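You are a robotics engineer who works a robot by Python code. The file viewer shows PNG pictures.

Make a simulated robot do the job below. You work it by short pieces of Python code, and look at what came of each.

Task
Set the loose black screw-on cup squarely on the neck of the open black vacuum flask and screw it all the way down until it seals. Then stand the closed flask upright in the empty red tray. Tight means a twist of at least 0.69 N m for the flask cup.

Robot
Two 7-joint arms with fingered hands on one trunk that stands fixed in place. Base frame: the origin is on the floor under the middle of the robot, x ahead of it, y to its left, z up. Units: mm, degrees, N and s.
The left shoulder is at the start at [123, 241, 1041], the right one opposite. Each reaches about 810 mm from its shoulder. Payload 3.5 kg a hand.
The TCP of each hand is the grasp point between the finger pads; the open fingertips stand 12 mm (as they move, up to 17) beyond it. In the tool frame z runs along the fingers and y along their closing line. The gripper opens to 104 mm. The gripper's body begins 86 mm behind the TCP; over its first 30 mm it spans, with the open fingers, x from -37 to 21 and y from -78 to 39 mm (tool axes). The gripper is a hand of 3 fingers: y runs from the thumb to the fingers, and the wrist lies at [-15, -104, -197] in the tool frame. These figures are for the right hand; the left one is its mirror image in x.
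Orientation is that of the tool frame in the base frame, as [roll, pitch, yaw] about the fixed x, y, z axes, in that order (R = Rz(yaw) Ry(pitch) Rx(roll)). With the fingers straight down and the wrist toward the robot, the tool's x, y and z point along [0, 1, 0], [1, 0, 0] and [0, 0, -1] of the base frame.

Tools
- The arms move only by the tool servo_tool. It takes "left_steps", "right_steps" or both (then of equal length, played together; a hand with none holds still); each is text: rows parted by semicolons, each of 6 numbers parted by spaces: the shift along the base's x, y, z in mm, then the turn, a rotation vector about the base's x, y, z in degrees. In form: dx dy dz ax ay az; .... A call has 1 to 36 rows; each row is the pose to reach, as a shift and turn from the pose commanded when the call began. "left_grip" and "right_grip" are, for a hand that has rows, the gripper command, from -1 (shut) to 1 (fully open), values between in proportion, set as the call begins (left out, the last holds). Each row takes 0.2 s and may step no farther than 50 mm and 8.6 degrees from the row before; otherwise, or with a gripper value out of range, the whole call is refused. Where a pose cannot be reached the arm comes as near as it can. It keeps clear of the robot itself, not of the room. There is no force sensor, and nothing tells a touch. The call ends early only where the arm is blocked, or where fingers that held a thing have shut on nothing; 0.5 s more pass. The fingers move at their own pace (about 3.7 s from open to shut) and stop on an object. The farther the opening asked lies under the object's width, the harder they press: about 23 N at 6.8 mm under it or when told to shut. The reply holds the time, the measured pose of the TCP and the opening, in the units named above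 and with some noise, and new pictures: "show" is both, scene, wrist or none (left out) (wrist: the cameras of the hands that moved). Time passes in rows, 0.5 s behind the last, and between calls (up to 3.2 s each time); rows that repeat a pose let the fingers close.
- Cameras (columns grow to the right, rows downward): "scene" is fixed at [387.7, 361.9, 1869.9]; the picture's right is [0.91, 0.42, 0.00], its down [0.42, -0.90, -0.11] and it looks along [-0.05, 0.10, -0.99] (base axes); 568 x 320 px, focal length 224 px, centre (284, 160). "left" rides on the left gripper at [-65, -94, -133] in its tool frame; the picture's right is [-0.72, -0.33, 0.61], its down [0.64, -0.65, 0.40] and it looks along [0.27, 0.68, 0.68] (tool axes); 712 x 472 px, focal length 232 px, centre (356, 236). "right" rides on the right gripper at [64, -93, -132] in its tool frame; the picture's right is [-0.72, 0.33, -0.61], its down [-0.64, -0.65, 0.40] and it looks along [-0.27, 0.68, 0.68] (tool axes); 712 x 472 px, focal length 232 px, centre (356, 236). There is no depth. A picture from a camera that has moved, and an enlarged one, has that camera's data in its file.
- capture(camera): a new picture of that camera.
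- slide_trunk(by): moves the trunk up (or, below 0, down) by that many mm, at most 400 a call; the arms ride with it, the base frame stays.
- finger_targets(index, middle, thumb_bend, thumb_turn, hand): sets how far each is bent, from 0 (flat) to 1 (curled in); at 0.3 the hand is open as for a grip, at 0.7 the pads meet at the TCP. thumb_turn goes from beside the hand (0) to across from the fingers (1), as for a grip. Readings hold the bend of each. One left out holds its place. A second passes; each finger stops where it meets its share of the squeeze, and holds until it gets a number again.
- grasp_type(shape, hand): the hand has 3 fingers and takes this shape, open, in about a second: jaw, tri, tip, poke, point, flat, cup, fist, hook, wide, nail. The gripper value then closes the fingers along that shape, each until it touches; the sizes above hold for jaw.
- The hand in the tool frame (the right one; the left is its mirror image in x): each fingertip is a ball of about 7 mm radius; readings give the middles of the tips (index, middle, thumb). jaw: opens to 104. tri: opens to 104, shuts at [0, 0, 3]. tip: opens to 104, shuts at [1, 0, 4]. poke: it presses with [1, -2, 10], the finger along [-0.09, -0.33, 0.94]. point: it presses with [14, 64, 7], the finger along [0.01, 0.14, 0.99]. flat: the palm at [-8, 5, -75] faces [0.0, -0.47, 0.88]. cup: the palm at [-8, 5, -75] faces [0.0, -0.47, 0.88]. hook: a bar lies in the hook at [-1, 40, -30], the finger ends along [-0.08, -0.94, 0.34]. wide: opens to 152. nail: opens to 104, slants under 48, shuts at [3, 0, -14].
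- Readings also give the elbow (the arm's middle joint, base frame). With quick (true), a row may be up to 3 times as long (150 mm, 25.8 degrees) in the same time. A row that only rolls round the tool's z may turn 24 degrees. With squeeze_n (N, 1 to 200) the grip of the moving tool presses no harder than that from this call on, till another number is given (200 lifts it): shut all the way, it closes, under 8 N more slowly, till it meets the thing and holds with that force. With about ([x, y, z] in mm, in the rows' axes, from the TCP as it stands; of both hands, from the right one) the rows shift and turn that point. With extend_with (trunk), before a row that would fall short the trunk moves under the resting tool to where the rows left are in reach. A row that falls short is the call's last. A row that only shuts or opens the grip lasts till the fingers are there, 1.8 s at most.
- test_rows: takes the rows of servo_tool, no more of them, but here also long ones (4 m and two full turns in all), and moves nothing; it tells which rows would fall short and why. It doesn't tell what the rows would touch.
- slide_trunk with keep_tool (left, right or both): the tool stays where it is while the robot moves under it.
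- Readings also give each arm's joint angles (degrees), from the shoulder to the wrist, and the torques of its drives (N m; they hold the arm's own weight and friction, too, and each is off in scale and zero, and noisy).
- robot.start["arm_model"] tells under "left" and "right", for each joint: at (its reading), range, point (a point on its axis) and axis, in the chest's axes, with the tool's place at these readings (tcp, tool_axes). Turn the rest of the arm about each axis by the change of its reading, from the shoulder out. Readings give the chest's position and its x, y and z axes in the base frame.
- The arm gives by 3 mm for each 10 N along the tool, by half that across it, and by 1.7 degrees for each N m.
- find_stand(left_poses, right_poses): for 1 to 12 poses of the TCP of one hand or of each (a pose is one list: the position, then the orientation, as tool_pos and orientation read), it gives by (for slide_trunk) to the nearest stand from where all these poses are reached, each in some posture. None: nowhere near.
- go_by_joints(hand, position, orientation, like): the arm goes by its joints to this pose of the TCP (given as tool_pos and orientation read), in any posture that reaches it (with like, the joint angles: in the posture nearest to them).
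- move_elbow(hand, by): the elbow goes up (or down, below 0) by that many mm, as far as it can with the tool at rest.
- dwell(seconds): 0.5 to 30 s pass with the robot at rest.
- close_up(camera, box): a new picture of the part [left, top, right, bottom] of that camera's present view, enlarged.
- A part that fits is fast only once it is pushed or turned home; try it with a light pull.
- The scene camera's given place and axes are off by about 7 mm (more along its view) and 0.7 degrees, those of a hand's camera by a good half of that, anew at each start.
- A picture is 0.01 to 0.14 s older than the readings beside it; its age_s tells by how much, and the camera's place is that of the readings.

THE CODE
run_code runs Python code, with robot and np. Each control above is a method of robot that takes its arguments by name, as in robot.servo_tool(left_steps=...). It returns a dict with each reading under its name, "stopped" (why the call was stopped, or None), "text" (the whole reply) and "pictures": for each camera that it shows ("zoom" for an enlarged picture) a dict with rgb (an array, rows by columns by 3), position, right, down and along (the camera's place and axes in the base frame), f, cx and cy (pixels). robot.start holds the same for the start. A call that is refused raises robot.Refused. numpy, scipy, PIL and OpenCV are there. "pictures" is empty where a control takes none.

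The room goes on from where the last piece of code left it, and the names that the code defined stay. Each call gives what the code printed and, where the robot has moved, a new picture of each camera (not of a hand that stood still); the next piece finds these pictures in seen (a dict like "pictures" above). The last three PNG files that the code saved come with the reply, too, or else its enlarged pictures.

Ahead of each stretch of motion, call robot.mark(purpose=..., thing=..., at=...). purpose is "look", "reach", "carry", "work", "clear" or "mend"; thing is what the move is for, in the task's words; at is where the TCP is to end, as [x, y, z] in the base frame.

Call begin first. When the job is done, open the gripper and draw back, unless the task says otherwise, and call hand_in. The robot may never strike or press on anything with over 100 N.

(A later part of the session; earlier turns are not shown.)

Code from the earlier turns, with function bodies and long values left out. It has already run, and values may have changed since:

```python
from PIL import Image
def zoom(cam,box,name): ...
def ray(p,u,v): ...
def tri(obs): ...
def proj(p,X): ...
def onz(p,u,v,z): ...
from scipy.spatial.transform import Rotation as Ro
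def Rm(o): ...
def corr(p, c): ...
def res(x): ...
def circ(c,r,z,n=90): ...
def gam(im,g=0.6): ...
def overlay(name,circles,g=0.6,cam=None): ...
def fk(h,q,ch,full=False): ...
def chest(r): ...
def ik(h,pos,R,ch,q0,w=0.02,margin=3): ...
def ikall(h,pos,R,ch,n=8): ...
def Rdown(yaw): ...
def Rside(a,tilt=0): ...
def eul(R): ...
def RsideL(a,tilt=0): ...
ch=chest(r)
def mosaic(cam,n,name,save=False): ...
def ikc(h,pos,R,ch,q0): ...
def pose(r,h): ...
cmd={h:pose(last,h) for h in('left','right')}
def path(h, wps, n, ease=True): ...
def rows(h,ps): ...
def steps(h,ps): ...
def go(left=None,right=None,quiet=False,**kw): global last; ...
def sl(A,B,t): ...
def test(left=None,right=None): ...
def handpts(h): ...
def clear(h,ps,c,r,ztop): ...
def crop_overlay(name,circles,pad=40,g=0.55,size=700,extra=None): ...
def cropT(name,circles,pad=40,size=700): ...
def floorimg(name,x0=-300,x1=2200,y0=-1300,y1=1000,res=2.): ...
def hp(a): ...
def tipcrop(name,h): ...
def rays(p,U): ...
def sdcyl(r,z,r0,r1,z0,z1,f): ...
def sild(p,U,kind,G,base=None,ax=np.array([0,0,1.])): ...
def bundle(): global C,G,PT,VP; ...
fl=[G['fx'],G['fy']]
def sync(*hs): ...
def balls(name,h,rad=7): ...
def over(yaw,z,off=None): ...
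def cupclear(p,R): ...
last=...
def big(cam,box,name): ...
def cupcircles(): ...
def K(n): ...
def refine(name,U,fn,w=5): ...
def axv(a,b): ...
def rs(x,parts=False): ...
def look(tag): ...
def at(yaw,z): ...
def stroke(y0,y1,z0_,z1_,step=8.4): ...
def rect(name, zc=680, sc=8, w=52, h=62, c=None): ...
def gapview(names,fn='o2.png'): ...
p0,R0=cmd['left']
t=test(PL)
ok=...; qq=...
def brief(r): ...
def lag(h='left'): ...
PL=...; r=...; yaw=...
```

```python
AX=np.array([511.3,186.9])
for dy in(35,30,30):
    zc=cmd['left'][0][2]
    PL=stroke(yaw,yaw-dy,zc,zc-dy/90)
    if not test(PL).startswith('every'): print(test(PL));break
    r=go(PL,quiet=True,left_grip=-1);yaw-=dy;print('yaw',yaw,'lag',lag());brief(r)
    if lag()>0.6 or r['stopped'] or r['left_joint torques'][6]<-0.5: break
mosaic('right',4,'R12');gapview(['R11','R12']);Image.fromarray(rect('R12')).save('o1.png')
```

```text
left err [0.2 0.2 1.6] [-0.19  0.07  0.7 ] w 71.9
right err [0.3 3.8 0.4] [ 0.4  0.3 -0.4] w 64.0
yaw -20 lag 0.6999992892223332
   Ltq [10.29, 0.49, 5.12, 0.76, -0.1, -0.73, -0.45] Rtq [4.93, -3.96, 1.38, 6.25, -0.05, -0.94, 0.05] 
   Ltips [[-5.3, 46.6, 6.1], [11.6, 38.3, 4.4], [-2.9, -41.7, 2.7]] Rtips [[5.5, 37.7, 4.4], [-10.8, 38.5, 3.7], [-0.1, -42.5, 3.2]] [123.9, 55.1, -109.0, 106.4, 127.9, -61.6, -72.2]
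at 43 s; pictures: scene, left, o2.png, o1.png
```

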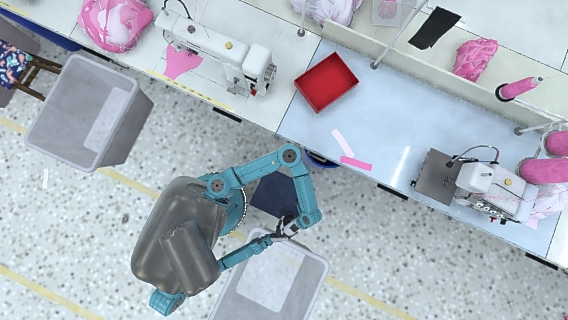

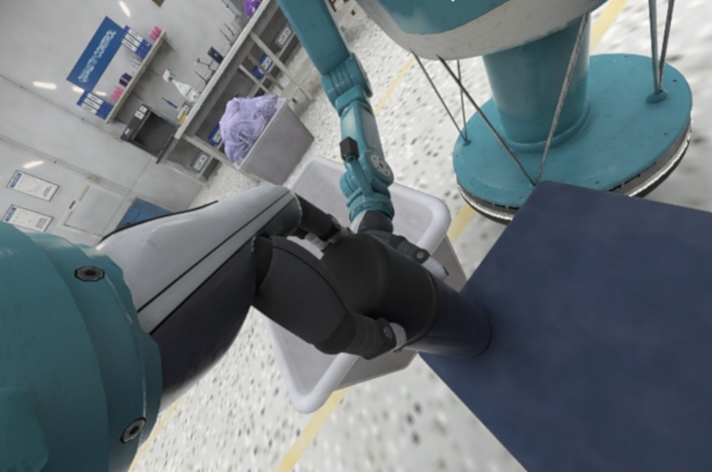

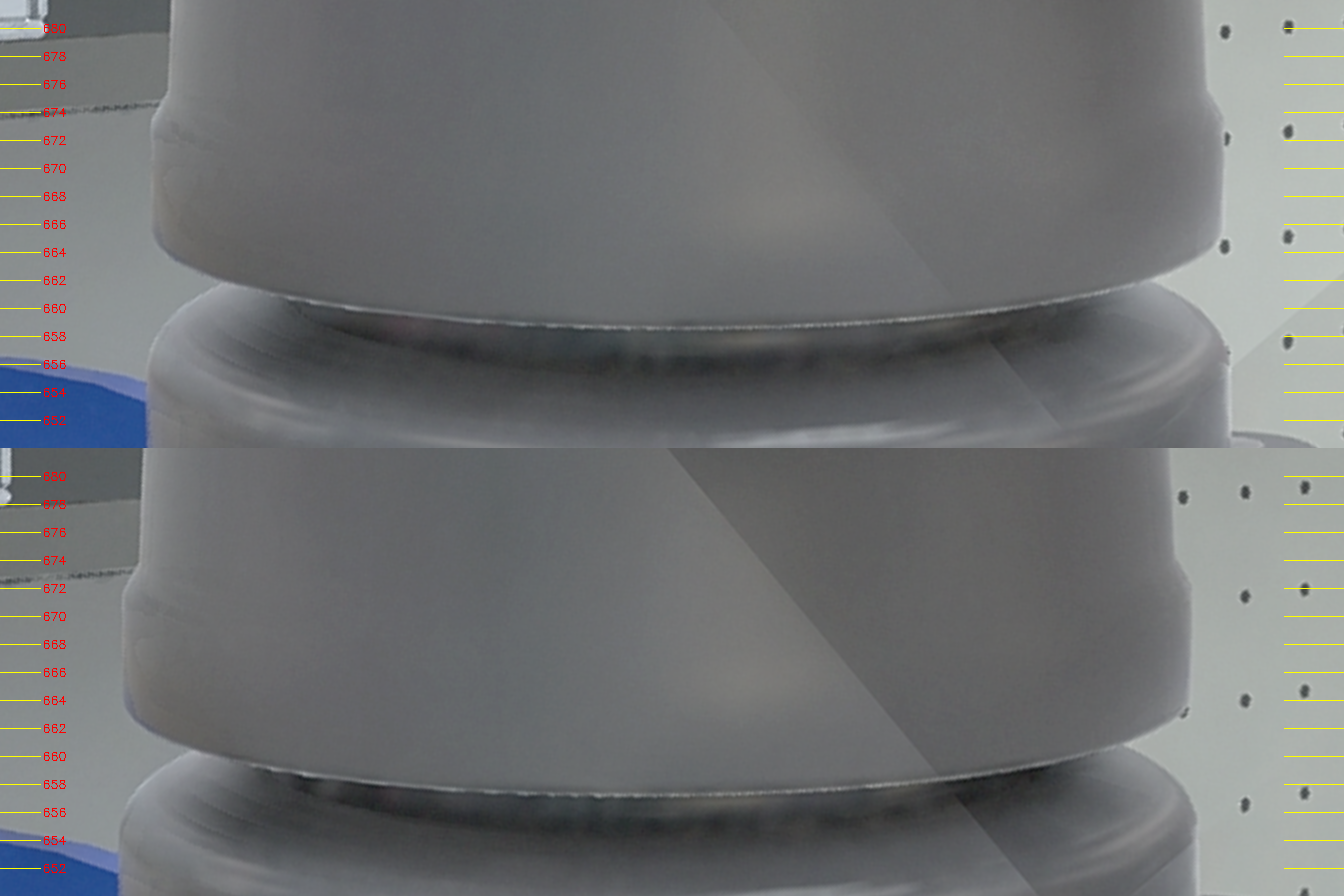

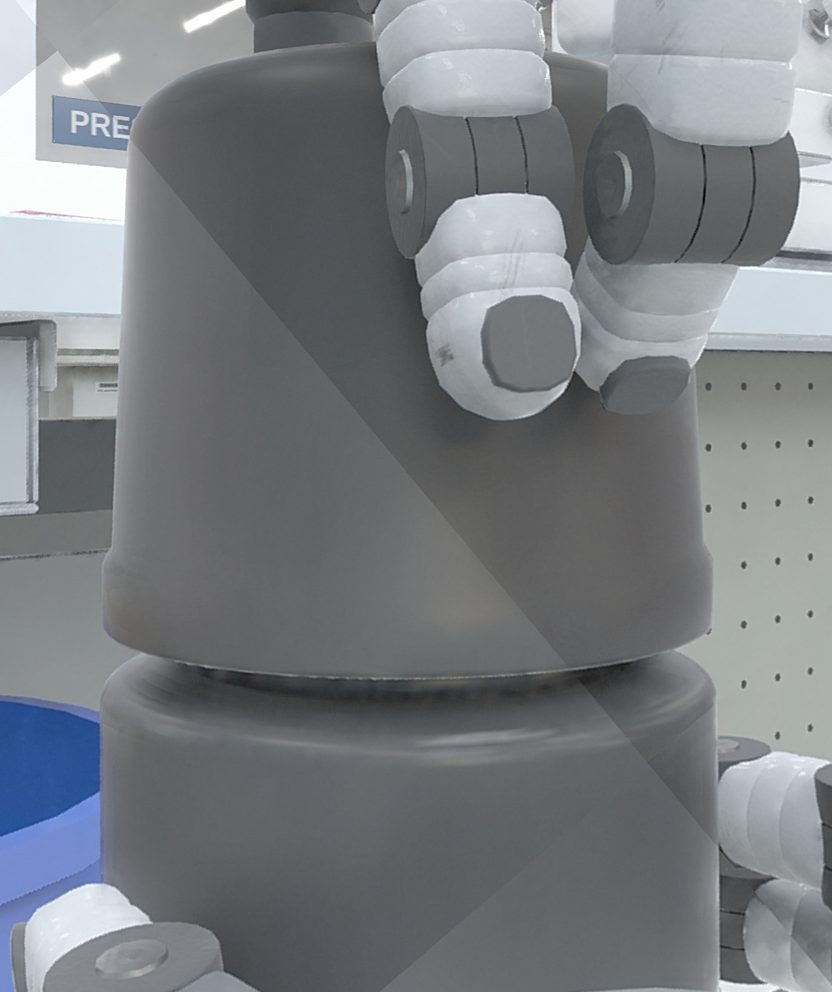

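```python
def tighten(dy,step=5,dz=0):
    global yaw,r
    zc=cmd['left'][0][2]
    PL=stroke(yaw,yaw-dy,zc,zc-dy/90-dz,step)
    assert test(PL).startswith('every')
    r=go(PL,quiet=True);yaw-=dy;print('yaw',yaw,'lag',round(lag(),2),round(lag('right'),2),r['left_bend'],r['right_bend']);brief(r)
tighten(15)
mosaic('right',4,'R13');Image.fromarray(rect('R13')).save('o1.png');gapview(['R12','R13'])
```

```text
left err [0.4 0.2 1.6] [0.06 0.08 1.7 ] w 71.8
right err [0.7 3.4 0.2] [ 0.18  0.24 -1.2 ] w 63.5
yaw -35 lag 1.7 -1.2 [0.37, 0.46, 0.47, 0.98] [0.46, 0.46, 0.46, 0.99]
   Ltq [11.22, -0.39, 4.86, 1.63, -0.35, -0.82, -0.81] Rtq [5.1, -3.94, 1.33, 5.87, -0.06, -0.86, -0.03] 
   Ltips [[-5.3, 46.6, 6.1], [11.6, 38.3, 4.4], [-4.2, -41.4, 3.4]] Rtips [[5.5, 37.7, 4.4], [-11.2, 37.8, 4.2], [0.6, -41.3, 3.5]] [121.4, 50.4, -106.1, 100.5, 130.2, -71.3, -84.2]
at 44 s; pictures: scene, left, o1.png, o2.png
```

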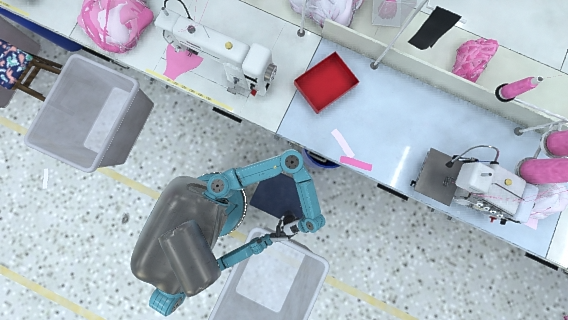

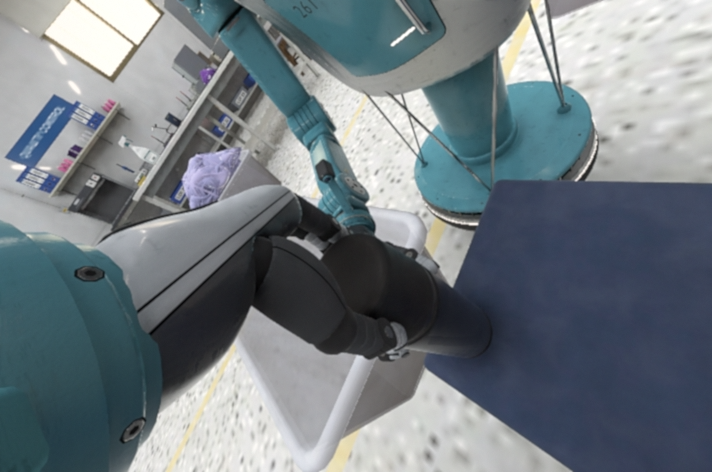

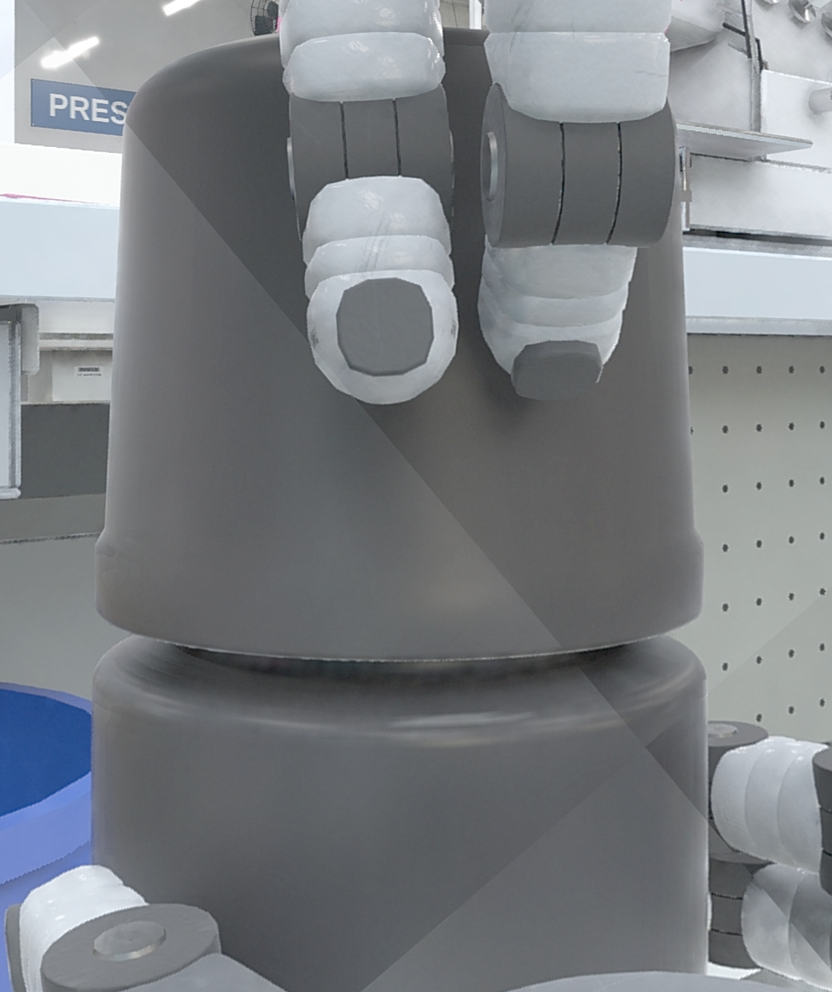

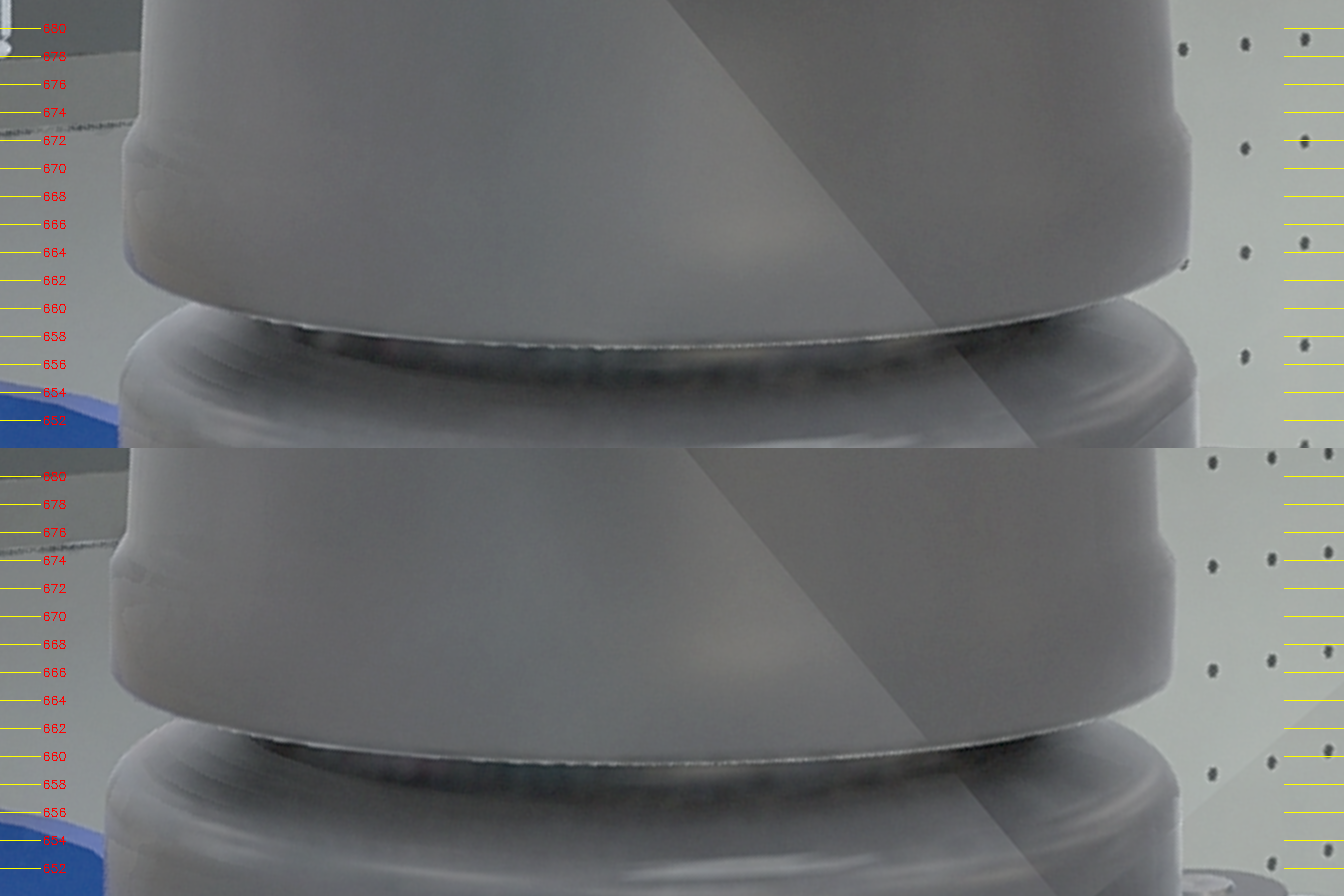

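```python
tighten(5,3)
mosaic('right',4,'R14');mosaic('left',4,'L14');Image.fromarray(rect('R14')).save('o1.png')
Image.fromarray(np.hstack([crop_overlay(n,[([511,188],37.6,664),([511,188],34,726),(fl,37.6,467)]) for n in('R14','L14')])).save('o2.png')
```

```text
left err [0.4 0.4 1.9] [-0.03  0.28  1.9 ] w 73.0
right err [ 0.5  2.7 -0.7] [ 0.2   0.35 -1.4 ] w 63.5
yaw -40 lag 1.9 -1.4 [0.37, 0.46, 0.46, 0.98] [0.46, 0.46, 0.46, 0.99]
   Ltq [10.88, -0.88, 4.91, 1.37, -0.46, -0.92, -1.03] Rtq [4.91, -3.99, 0.94, 6.35, -0.19, -0.65, -0.03] 
   Ltips [[-5.3, 46.6, 6.1], [11.6, 38.3, 4.4], [-2.2, -41.8, 2.6]] Rtips [[5.5, 37.7, 4.4], [-11.2, 37.8, 4.2], [0.6, -41.3, 3.5]] [122.1, 48.6, -107.2, 98.8, 131.4, -73.9, -88.6]
at 45 s; pictures: scene, left, o1.png, o2.png
```

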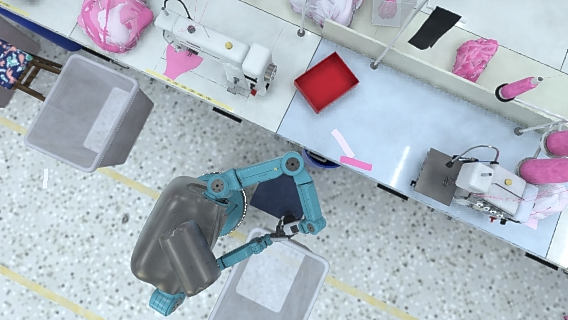

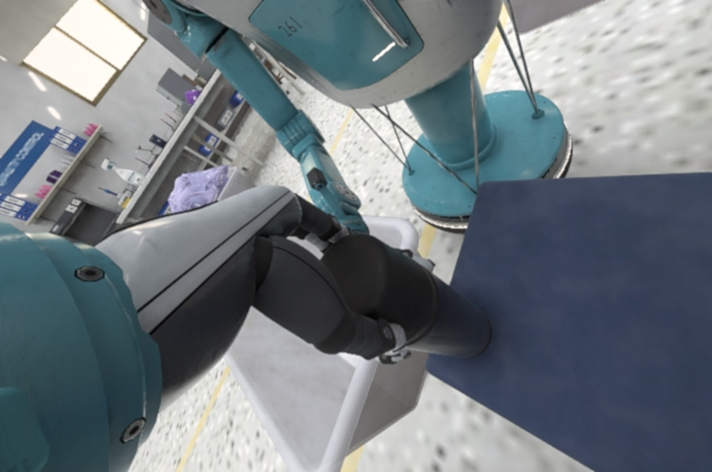

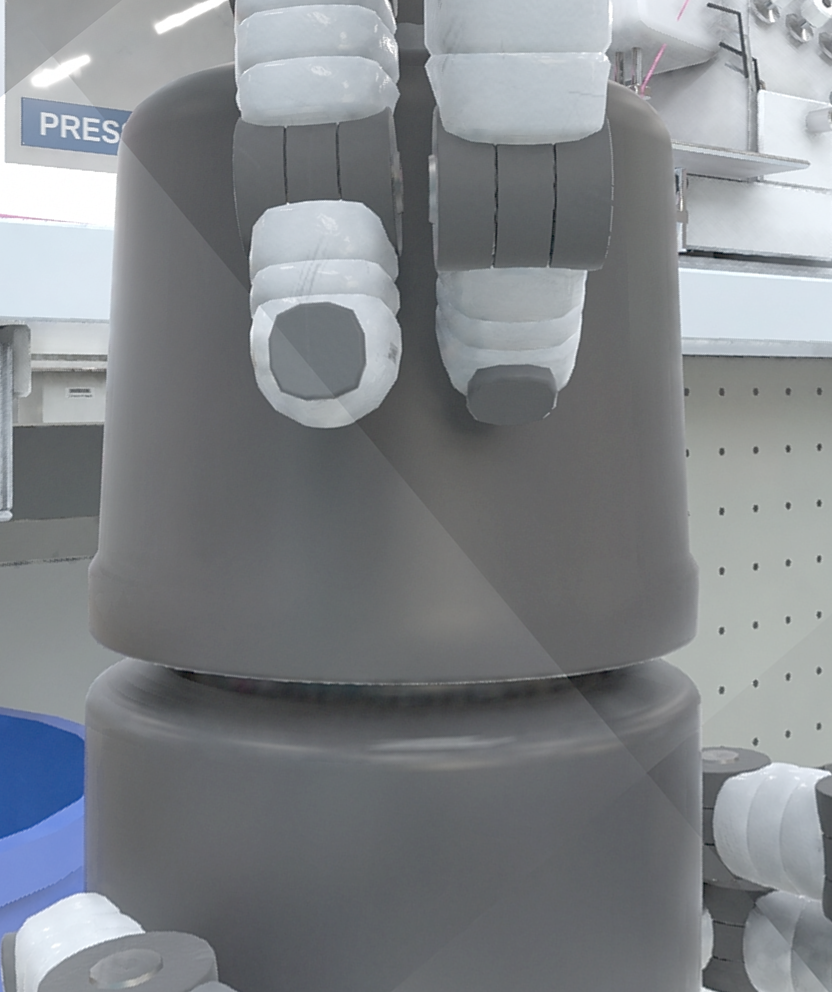

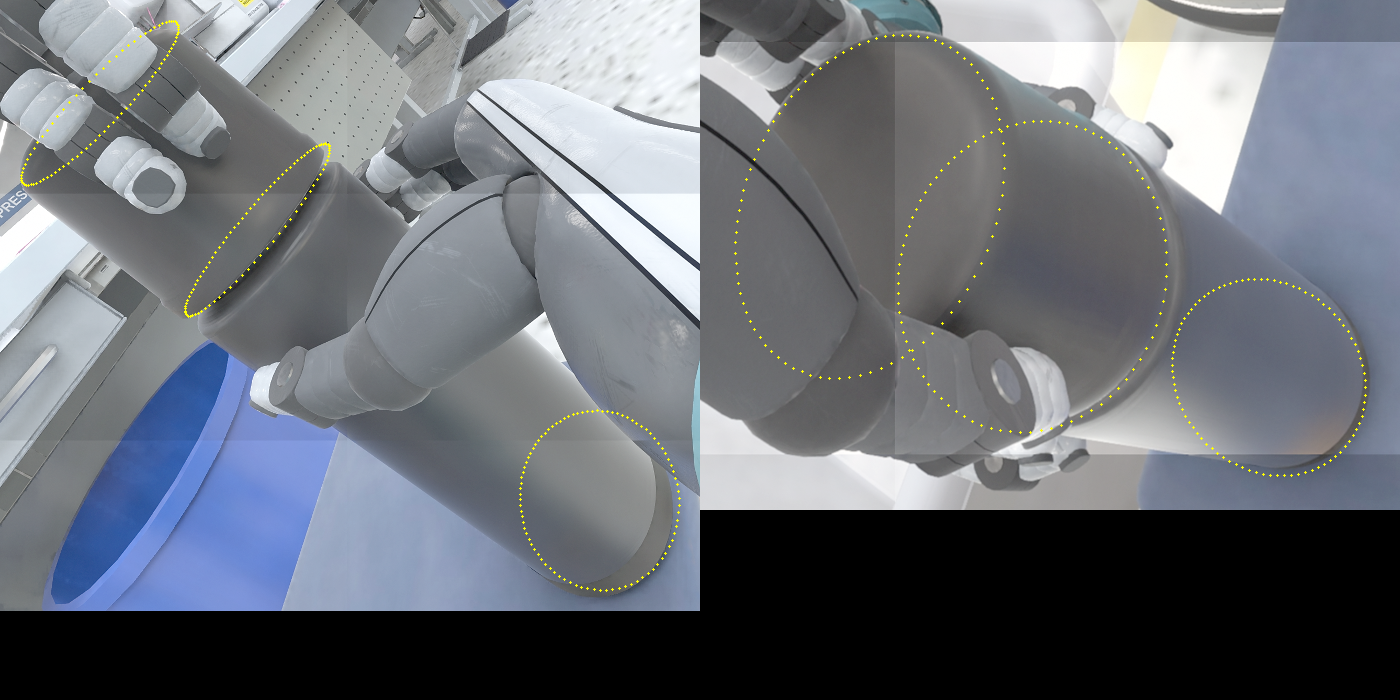

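```python
q=K('s3')
for zr in(805,812):
    T=np.array([onz(q,u,v,zr) for u,v in [(286,42),(377,157),(219,271),(130,151)]]);print(T.round(1).tolist(),T.mean(0))
def edges(T,z): 
    T=np.c_[T[:,:2],np.full(4,z)];return np.vstack([np.linspace(T[i],T[(i+1)%4],25) for i in range(4)])
T=np.array([onz(q,u,v,808) for u,v in [(286,42),(377,157),(219,271),(130,151)]])
Image.fromarray(np.hstack([crop_overlay('L1',[edges(T,808),edges(T,760)],g=1),crop_overlay('s3',[edges(T,808),edges(T,760)],g=1)])).save('o1.png')
for dz,x,pit in((150,81,12.9),(200,57,9)):
    chx=(np.array([x,0,947.+dz]),Ro.from_euler('y',pit,degrees=True).as_matrix())
    qq=np.array(last['left_joint angles']);print(dz)
    W=[([511,187,735+dz],-40),([515,260,1000],20),([500,400,1045],75),([450,580,1060],115),([385,740,1062],140),([345,845,1060],155),([349,852,1000],155)]
    for (a,ya),(b,yb) in zip(W[:-1],W[1:]):
        for k in np.linspace(0,1,8):
            qq,e=ikc('left',np.array(a)*(1-k)+np.array(b)*k,Rdown(ya*(1-k)+yb*k),chx,qq)
        print(b,yb,qq.round(),round(e,1),fk('left',qq,chx,True)[2][3].round())
```

```text
[[348.8, 1068.2, 805.0], [521.9, 972.8, 805.0], [397.0, 743.4, 805.0], [224.2, 841.5, 805.0]] [372.97090873 906.46476992 805.        ]
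[[349.0, 1063.5, 812.0], [521.0, 968.8, 812.0], [396.9, 740.9, 812.0], [225.3, 838.3, 812.0]] [373.08293246 902.86318931 812.        ]
150
[515, 260, 1000] 20 [113.  63. -83.  98. 117. -74. -35.] 0.0 [ 259.  497. 1123.]
[500, 400, 1045] 75 [117.  81. -76. 107.  93. -79.  12.] 0.0 [ 171.  534. 1117.]
[450, 580, 1060] 115 [114.  92. -68.  97.  76. -90.  25.] 0.0 [ 114.  543. 1106.]
[385, 740, 1062] 140 [107.  93. -58.  72.  62. -90.  20.] 0.0 [ 108.  543. 1108.]
[345, 845, 1060] 155 [122.  78. -51.  32.  35. -83.   5.] 0.0 [ 174.  531. 1136.]
[349, 852, 1000] 155 [104.  85. -55.  38.  53. -75.  12.] 0.0 [ 149.  539. 1110.]
200
[515, 260, 1000] 20 [102.  61. -85.  94. 115. -69. -39.] 0.0 [ 248.  490. 1156.]
[500, 400, 1045] 75 [105.  81. -78. 106.  89. -71.  11.] 0.0 [ 152.  534. 1158.]
[450, 580, 1060] 115 [104.  93. -73.  97.  75. -79.  28.] 0.0 [  89.  543. 1153.]
[385, 740, 1062] 140 [100.  94. -67.  73.  66. -79.  25.] 0.0 [  79.  543. 1155.]
[345, 845, 1060] 155 [107.  82. -60.  36.  51. -76.  13.] 0.0 [ 141.  536. 1167.]
[349, 852, 1000] 155 [ 94.  85. -65.  37.  63. -66.  17.] 0.0 [ 132.  538. 1151.]
at 45 s; pictures: o1.png
```

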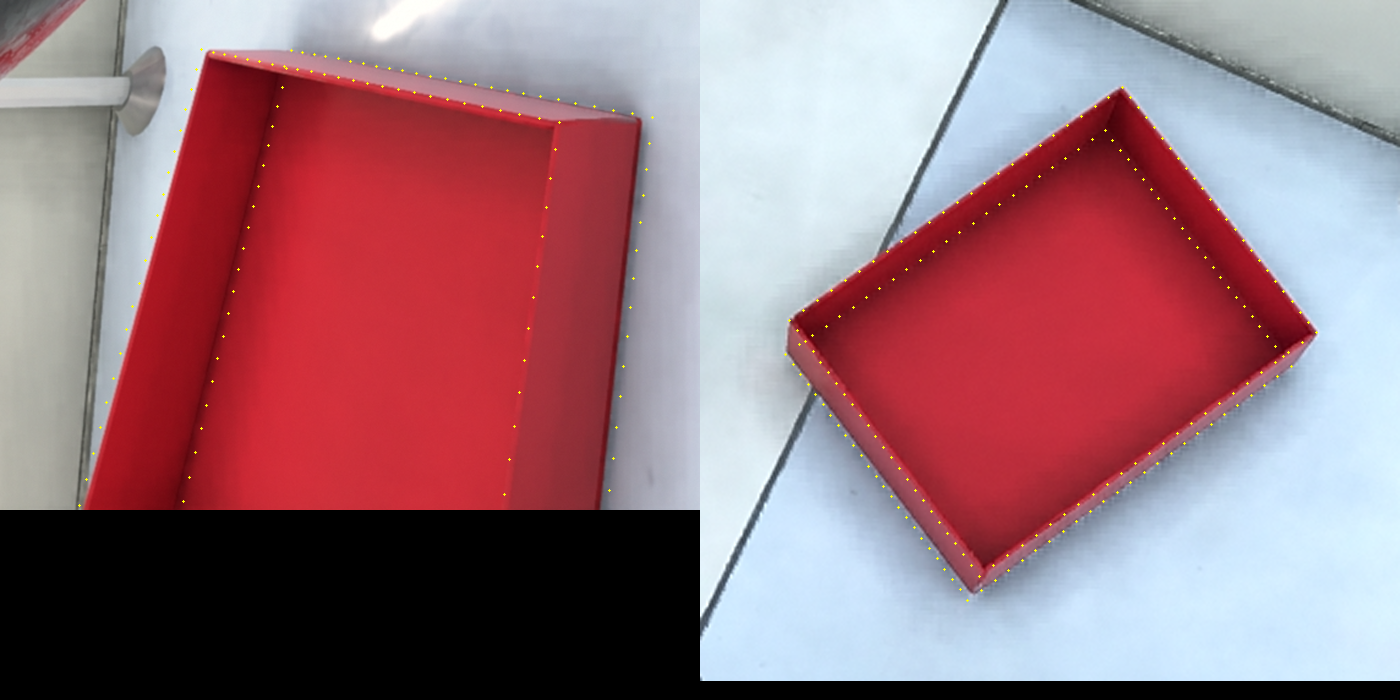

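```python
robot.mark(purpose='clear',thing='black vacuum flask',at=[500,65,630])
p0,R0=cmd['right']
PR=[(p0,R0)]*3+[(p0+[-12*(k/120)**3,-k,0],R0) for k in(1,5,15,35,62,90,110,120)]
t=test(right=PR);print(t)
if t.startswith('every'): r=go(right=PR,right_grip=1)
```

```text
every row is in reach
t: 49.4
left_tool_pos: [510.1, 189.1, 704.2]
left_orientation: [180.0, 0.0, -40.2]
left_gripper_width: 72.0
left_shape: jaw
left_bend: [0.37, 0.45, 0.47, 0.99]
left_fingertips: [[-5.7, 46.9, 5.9], [13.0, 39.2, 3.7], [-0.3, -40.9, 3.1]]
left_joint angles: [122.1, 48.2, -107.0, 98.6, 131.1, -74.9, -90.1]
left_joint torques: [11.3, -0.43, 5.43, 0.68, 0.32, 0.33, -0.13]
left_elbow: [388.6, 446.4, 959.2]
right_tool_pos: [500.0, 66.0, 631.0]
right_orientation: [-74.0, -89.5, -15.7]
right_gripper_width: 97.0
right_shape: jaw
right_bend: [0.31, 0.3, 0.33, 0.97]
right_fingertips: [[6.4, 58.9, 2.4], [-11.0, 59.5, 4.2], [0.4, -59.9, 1.8]]
right_joint angles: [33.5, 25.7, -55.1, 102.3, -136.4, -4.0, -111.3]
right_joint torques: [5.88, -0.78, 1.5, 6.66, -0.29, -1.24, 0.0]
right_elbow: [225.9, -348.7, 662.9]
right joints allow a turn about the tool's z of: [280.0, -120.0]
trunk travel left (down, up): [-41.0, 713.0]
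chest position: [148.8, -1.3, 946.3]
chest axes: [[0.9085, 0.0, -0.4179], [0.0, 1.0, 0.0001], [0.4179, -0.0001, 0.9085]]
left err [-0.4  0.8  1.8] [-0.   0.  -0.2] w 72.0
right err [1.1 1.  1. ] [0.14 0.48 0.3 ] w 97.0
at 50 s; pictures: scene, right
```

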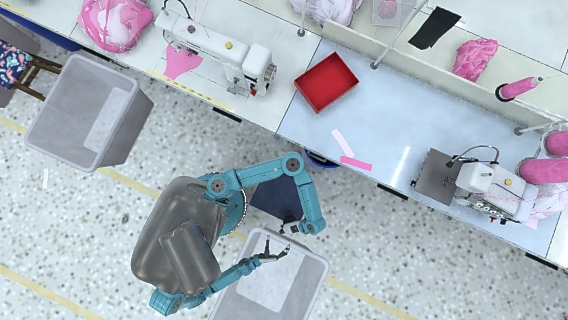

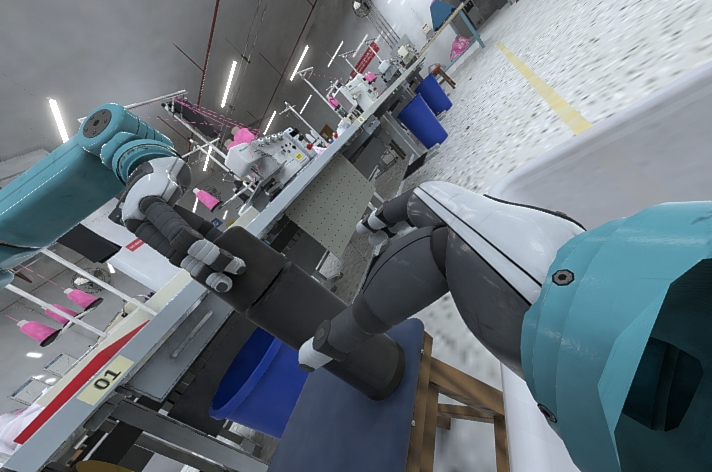

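```python
robot.mark(purpose='carry',thing='closed vacuum flask',at=[349,852,1001])
p0,R0=cmd['left']
PL=[(p0+[0,0,4],R0),(p0+[0,0,11],R0),(p0+[0,2,21],Rdown(-38)),(p0+[-1,7,33],Rdown(-34)),(p0+[-3,15,45],Rdown(-28)),(p0+[-5,24,55],Rdown(-22)),(p0+[-6,29,60],Rdown(-19))]
t=test(PL);print(t)
if t.startswith('every'): r=go(PL)
def flaskcircles():
    p,R=pose(last,'left');c=[1.0,0.5]
    return [circ(c,37.6,237.3)@R.T+p,circ(c,37.6,40)@R.T+p,circ(c,34,-22)@R.T+p]
mosaic('right',4,'R15');mosaic('left',4,'L15')
Image.fromarray(np.hstack([crop_overlay(n,flaskcircles(),size=800) for n in('R15','L15')])).save('o1.png')
```

```text
every row is in reach
t: 52.3
left_tool_pos: [502.8, 216.6, 762.7]
left_orientation: [179.8, 0.0, -18.9]
left_gripper_width: 72.5
left_shape: jaw
left_bend: [0.37, 0.44, 0.47, 1.0]
left_fingertips: [[-5.7, 46.9, 5.9], [11.0, 40.1, 5.3], [1.4, -40.0, 3.1]]
left_joint angles: [130.4, 60.5, -106.0, 107.1, 131.6, -70.7, -71.2]
left_joint torques: [11.89, -1.68, 7.66, -0.09, 0.91, 0.21, -0.07]
left_elbow: [334.9, 487.6, 978.9]
right_tool_pos: [500.4, 66.3, 631.1]
right_orientation: [-74.0, -89.5, -15.7]
right_gripper_width: 97.0
right_shape: jaw
right_bend: [0.31, 0.3, 0.33, 0.97]
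right_fingertips: [[6.4, 58.9, 2.4], [-11.0, 59.5, 4.2], [0.4, -59.9, 1.8]]
right_joint angles: [33.6, 25.7, -55.2, 102.1, -136.5, -4.1, -111.1]
right_joint torques: [4.96, -0.92, 1.97, 6.92, -0.15, -1.2, 0.01]
right_elbow: [227.8, -351.6, 661.6]
left joints allow a turn about the tool's z of: [140.0, -100.0]
trunk travel left (down, up): [-41.0, 713.0]
chest position: [148.9, -1.1, 946.8]
chest axes: [[0.9086, 0.0, -0.4176], [0.0, 1.0, -0.0001], [0.4176, 0.0001, 0.9086]]
left err [-1.7 -0.7  0.3] [-0.19  0.06  0.1 ] w 72.5
right err [1.5 1.3 1.1] [0.14 0.48 0.3 ] w 97.0
at 64 s; pictures: scene, left, o1.png
```

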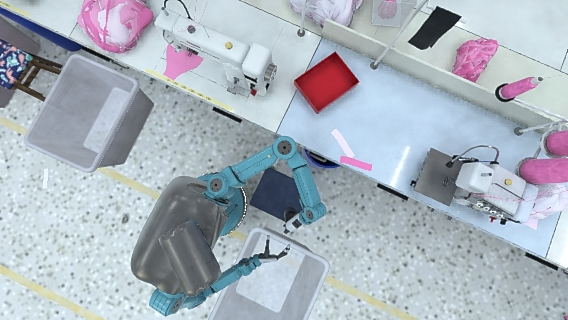

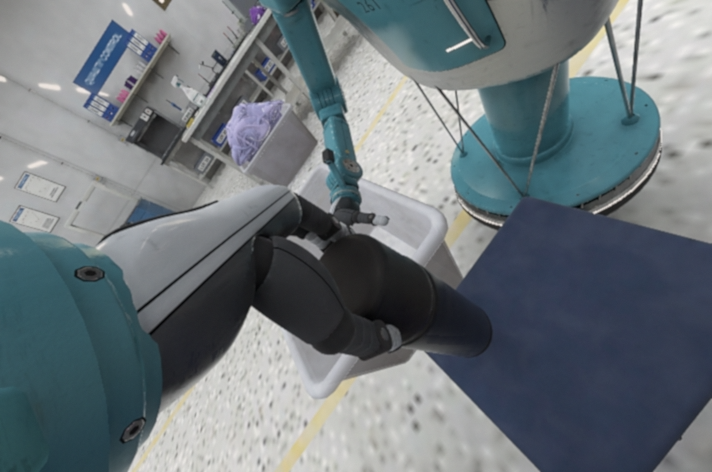

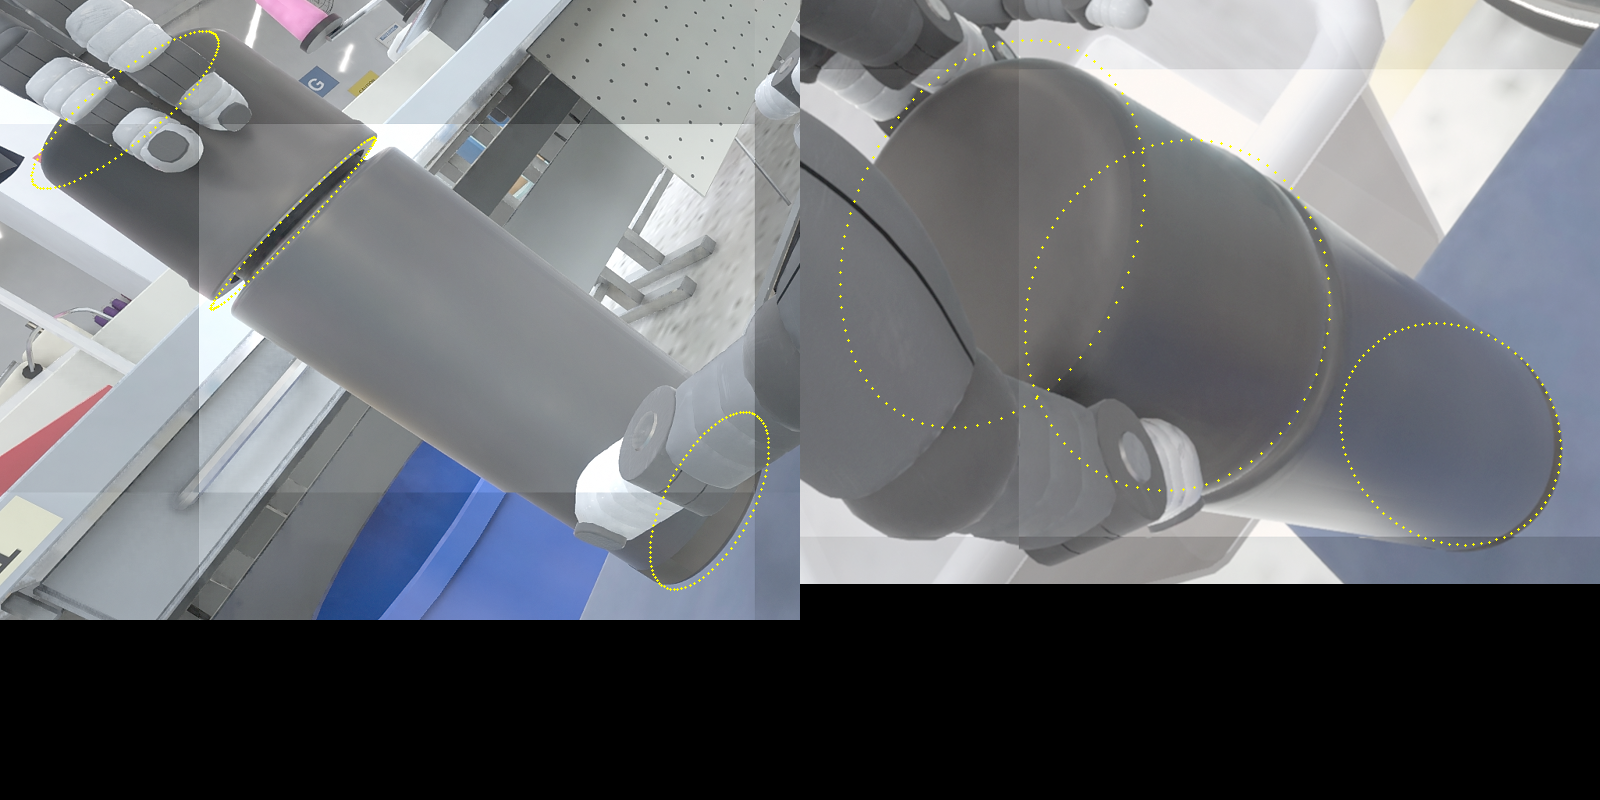

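```python
r=robot.slide_trunk(by=200);last=r;print(r['text']);ch=chest(r)
sync('right');cmd['left']=(np.array(r['left_tool_pos']),pose(r,'left')[1])
W=[(0.2,[505,300,1025],Rdown(22)),(0.4,[485,440,1058],Rdown(66)),(0.6,[440,590,1068],Rdown(106)),(0.8,[385,730,1068],Rdown(137)),(1,[343,842,1063],Rdown(155))]
PL=path('left',W,32)
print(steps('left',PL),test(PL+[(np.array([347,850,1030.]),Rdown(155)),(np.array([349,852,999.]),Rdown(155))]))
qq=np.array(last['left_joint angles'])
for i,(p,R) in enumerate(PL):
    qq,e=ik('left',p,R,ch,qq,w=0.01,margin=1)
    if i%4==3: print(p.round(),qq.round(),round(e,1),fk('left',qq,ch,True)[2][3].round())
```

```text
t: 69.2
left_tool_pos: [504.3, 217.4, 961.1]
left_orientation: [180.0, -0.3, -19.1]
left_gripper_width: 72.3
left_shape: jaw
left_bend: [0.37, 0.45, 0.46, 0.99]
left_fingertips: [[-5.7, 46.9, 5.9], [11.9, 38.6, 4.4], [-0.2, -41.7, 3.0]]
left_joint angles: [79.7, 43.1, -53.8, 82.9, 107.8, -97.4, -68.7]
left_joint torques: [16.2, 1.83, 7.27, 3.18, 0.92, 0.22, 0.01]
left_elbow: [313.5, 426.7, 1077.9]
right_tool_pos: [500.4, 67.0, 829.4]
right_orientation: [-73.6, -89.4, -16.3]
right_gripper_width: 97.0
right_shape: jaw
right_bend: [0.31, 0.3, 0.33, 0.97]
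right_fingertips: [[6.4, 58.9, 2.4], [-11.0, 59.5, 4.2], [0.4, -59.9, 1.8]]
right_joint angles: [40.7, 25.1, -70.3, 85.1, -126.2, -14.2, -104.6]
right_joint torques: [8.95, -0.71, 3.58, 5.97, -0.06, -1.16, -0.08]
right_elbow: [235.5, -343.6, 903.4]
trunk travel left (down, up): [-241.0, 513.0]
chest position: [64.3, 0.4, 1148.7]
chest axes: [[0.9837, 0.0, -0.1798], [0.0, 1.0, -0.0002], [0.1798, 0.0002, 0.9837]]
(np.float64(31.3), np.float64(8.3)) every row is in reach
[505. 246. 992.] [ 80.  51. -51.  89. 107. -92. -54.] 0.0 [ 286.  460. 1090.]
[ 505.  302. 1026.] [ 81.  62. -48.  95. 105. -85. -35.] 0.0 [ 241.  498. 1109.]
[ 493.  399. 1052.] [ 80.  78. -46. 100. 100. -79. -15.] 0.0 [ 169.  532. 1135.]
[ 465.  515. 1065.] [ 78.  92. -46.  98.  92. -74.   3.] 0.0 [ 102.  543. 1159.]
[ 425.  630. 1068.] [ 77.  99. -48.  91.  83. -73.  18.] 0.0 [  66.  542. 1174.]
[ 386.  728. 1068.] [ 76.  99. -47.  77.  74. -75.  25.] 0.0 [  67.  542. 1174.]
[ 359.  798. 1066.] [ 77.  93. -41.  59.  64. -78.  20.] 0.0 [  96.  543. 1163.]
[ 343.  842. 1063.] [ 88.  83. -36.  42.  46. -79.  13.] 0.0 [ 139.  539. 1157.]
at 70 s; pictures: scene, right, left
```

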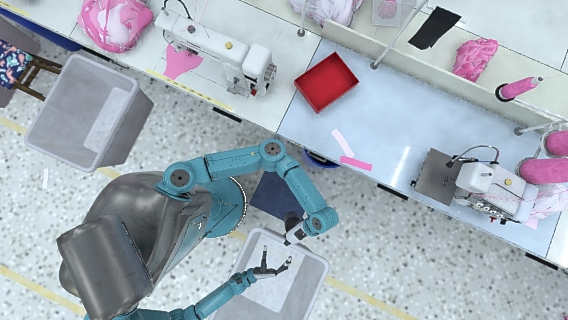

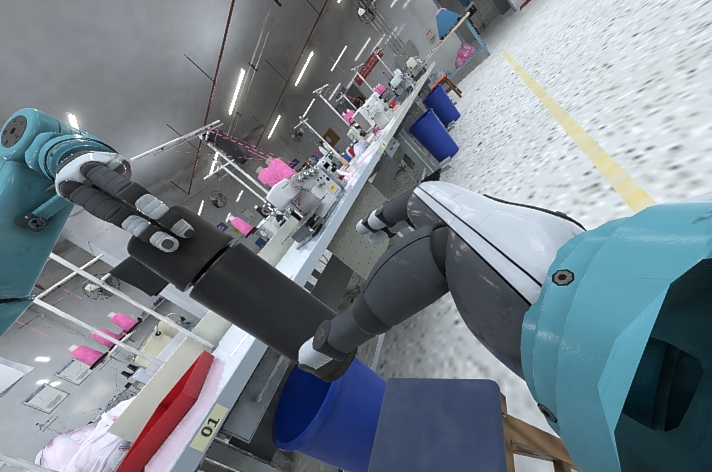

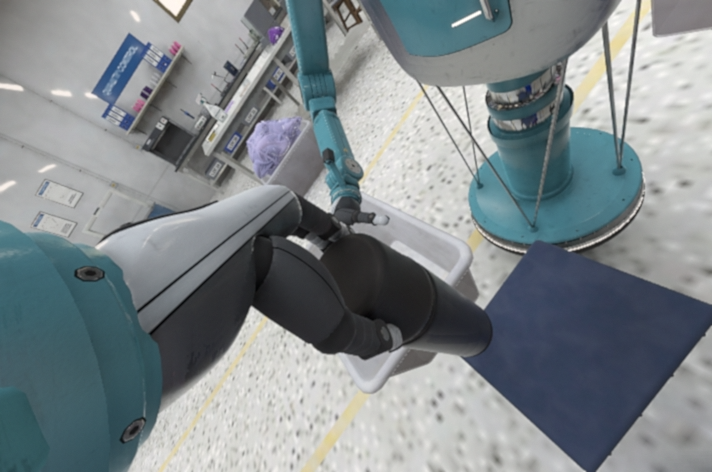

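```python
r=go(PL)
big('left',[300,180,660,472],'l16');big('scene',[280,45,375,120],'s16')
Image.fromarray(overlay('l16',flaskcircles()+[edges(T,808),edges(T,760)],g=0.8)).save('o1.png')
Image.fromarray(overlay('s16',flaskcircles()+[edges(T,808)],g=0.8)).save('o2.png')
```

```text
t: 78.5
left_tool_pos: [341.8, 843.0, 1063.0]
left_orientation: [-179.9, 0.3, 154.8]
left_gripper_width: 72.6
left_shape: jaw
left_bend: [0.37, 0.45, 0.46, 0.99]
left_fingertips: [[-5.4, 47.0, 5.8], [10.7, 40.1, 4.2], [-0.2, -41.7, 3.0]]
left_joint angles: [86.2, 82.4, -30.2, 40.8, 43.5, -80.3, 11.8]
left_joint torques: [6.17, 5.08, 4.01, 5.62, 0.0, 1.16, 0.01]
left_elbow: [143.7, 537.1, 1155.5]
right_tool_pos: [499.9, 65.2, 830.0]
right_orientation: [-70.4, -89.5, -19.3]
right_gripper_width: 97.0
right_shape: jaw
right_bend: [0.31, 0.3, 0.33, 0.97]
right_fingertips: [[6.4, 58.9, 2.4], [-11.0, 59.5, 4.2], [0.4, -59.9, 1.8]]
right_joint angles: [40.5, 25.1, -70.0, 85.5, -126.1, -13.8, -104.9]
right_joint torques: [9.16, -0.92, 2.96, 6.01, -0.19, -1.28, 0.03]
right_elbow: [235.5, -343.6, 903.4]
left joints allow a turn about the tool's z of: [20.0, -40.0]
trunk travel left (down, up): [-241.0, 513.0]
chest position: [65.4, 1.1, 1147.8]
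chest axes: [[0.9838, -0.0001, -0.1794], [0.0, 1.0, -0.0004], [0.1794, 0.0004, 0.9838]]
left err [-1.2  1.   0. ] [-0.22 -0.23 -0.2 ] w 72.6
right err [-0.5 -1.8  0.6] [-0.  -0.1  0.2] w 97.0
at 79 s; pictures: scene, left, o1.png, o2.png
```

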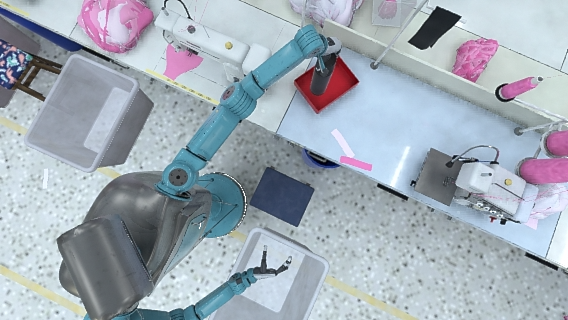

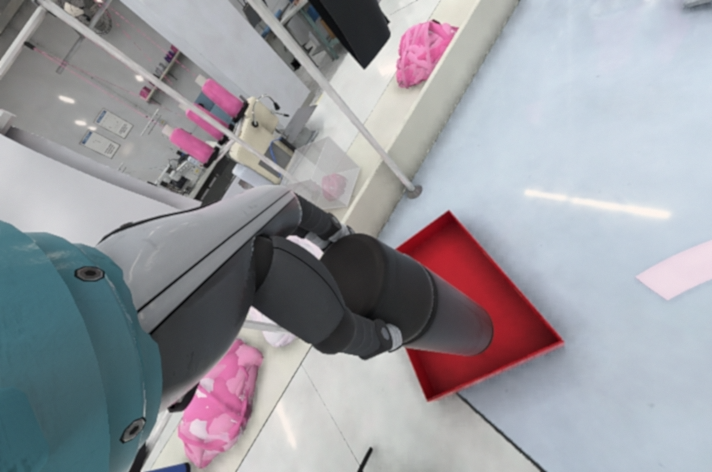

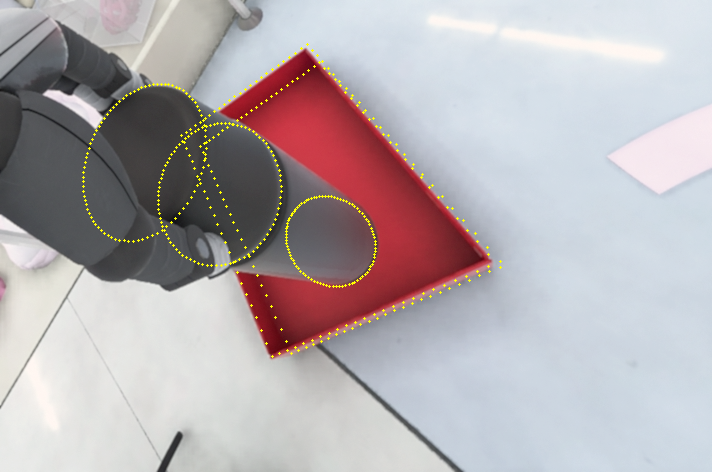

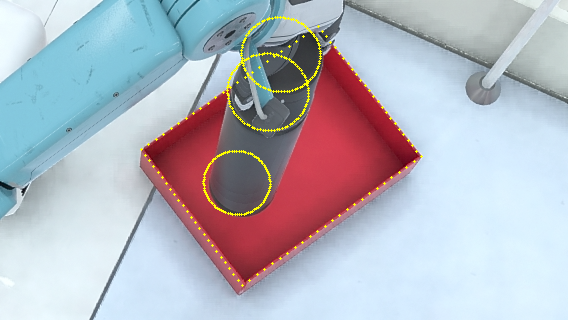

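```python
Tc=[tri([(K('l16'),*a),(K('s3'),*b)]) for a,b in(((307,48),(377,157)),((491,262),(219,271)),((272,357),(130,151)))];print(Tc)
print(tri([(K('l16'),608,157),(K('S0'),1344,515)]),tri([(K('l16'),659,194),(K('S0'),1324,529)]))
a,b=Tc[1][0][:2],Tc[2][0][:2];nn=np.array([(b-a)[1],-(b-a)[0]]);nn/=np.linalg.norm(nn)
for xy in([343,842],[349,852],[352,858],[355,864]):
    P=[(np.array(xy+[z],float),Rdown(155)) for z in(1020,997,1045)]
    print(xy,round((xy-a)@nn),test(P)[:120],ik('left',*P[2],ch,np.array(last['left_joint angles']))[0].round())
```

```text
[(array([523.5, 979.3, 792.2]), [np.float64(0.8), np.float64(0.8)]), (array([395.9, 747.4, 793.3]), [np.float64(1.2), np.float64(1.2)]), (array([224.7, 840. , 808.2]), [np.float64(0.0), np.float64(0.0)])]
(array([516.1, 720. , 756.5]), [np.float64(1.1), np.float64(1.1)]) (array([499.2, 690.7, 762.7]), [np.float64(1.8), np.float64(1.8)])
[343, 842] 58 every row is in reach [ 78.  86. -34.  44.  53. -76.  16.]
[349, 852] 70 every row is in reach [ 88.  80. -31.  35.  42. -76.  10.]
[352, 858] 76 every row is in reach [ 97.  76. -33.  27.  35. -74.   6.]
[355, 864] 83 every row is in reach [113.  71. -39.  13.  28. -68.   0.]
at 82 s; pictures: scene
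```

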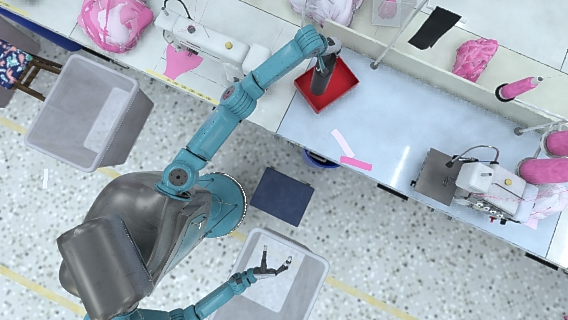

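```python
R155=Rdown(155)
PL=[(np.array(v,float),R155) for v in([345,846,1058],[348,851,1047],[350,854,1033],[350,854,1020],[350,854,1010],[350,854,1003],[350,854,999],[350,854,996])]
r=go(PL,quiet=True);brief(r);print(r['left_tool_pos'])
for i in range(4):
    if r['left_tool_pos'][2]-cmd['left'][0][2]>1.6 or r['stopped']: break
    r=go([(cmd['left'][0]-[0,0,2],R155),(cmd['left'][0]-[0,0,4],R155)],quiet=True);brief(r);print(r['left_tool_pos'])
big('left',[300,180,660,472],'l17');big('scene',[280,45,375,120],'s17')
Image.fromarray(overlay('l17',flaskcircles(),g=0.8)).save('o1.png')
Image.fromarray(overlay('s17',flaskcircles(),g=0.8)).save('o2.png')
```

```text
left err [-0.8  0.1  5. ] [-0.04 -0.31  0.  ] w 74.6
right err [-1.2 -0.8  1.2] [-0.  -0.1  0.2] w 97.0
   Ltq [4.68, 6.97, 3.23, 2.31, -0.16, -0.01, -0.13] Rtq [8.57, -1.13, 3.26, 5.92, -0.12, -1.2, 0.0] 
   Ltips [[-6.1, 47.5, 5.7], [10.7, 41.0, 4.6], [0.0, -39.7, 3.9]] Rtips [[6.4, 58.9, 2.4], [-11.0, 59.5, 4.2], [0.4, -59.9, 1.8]] [68.9, 83.4, -29.5, 37.9, 55.2, -68.6, 14.9]
[349.2, 854.1, 1001.0]
at 87 s; pictures: scene, left, o1.png, o2.png
```

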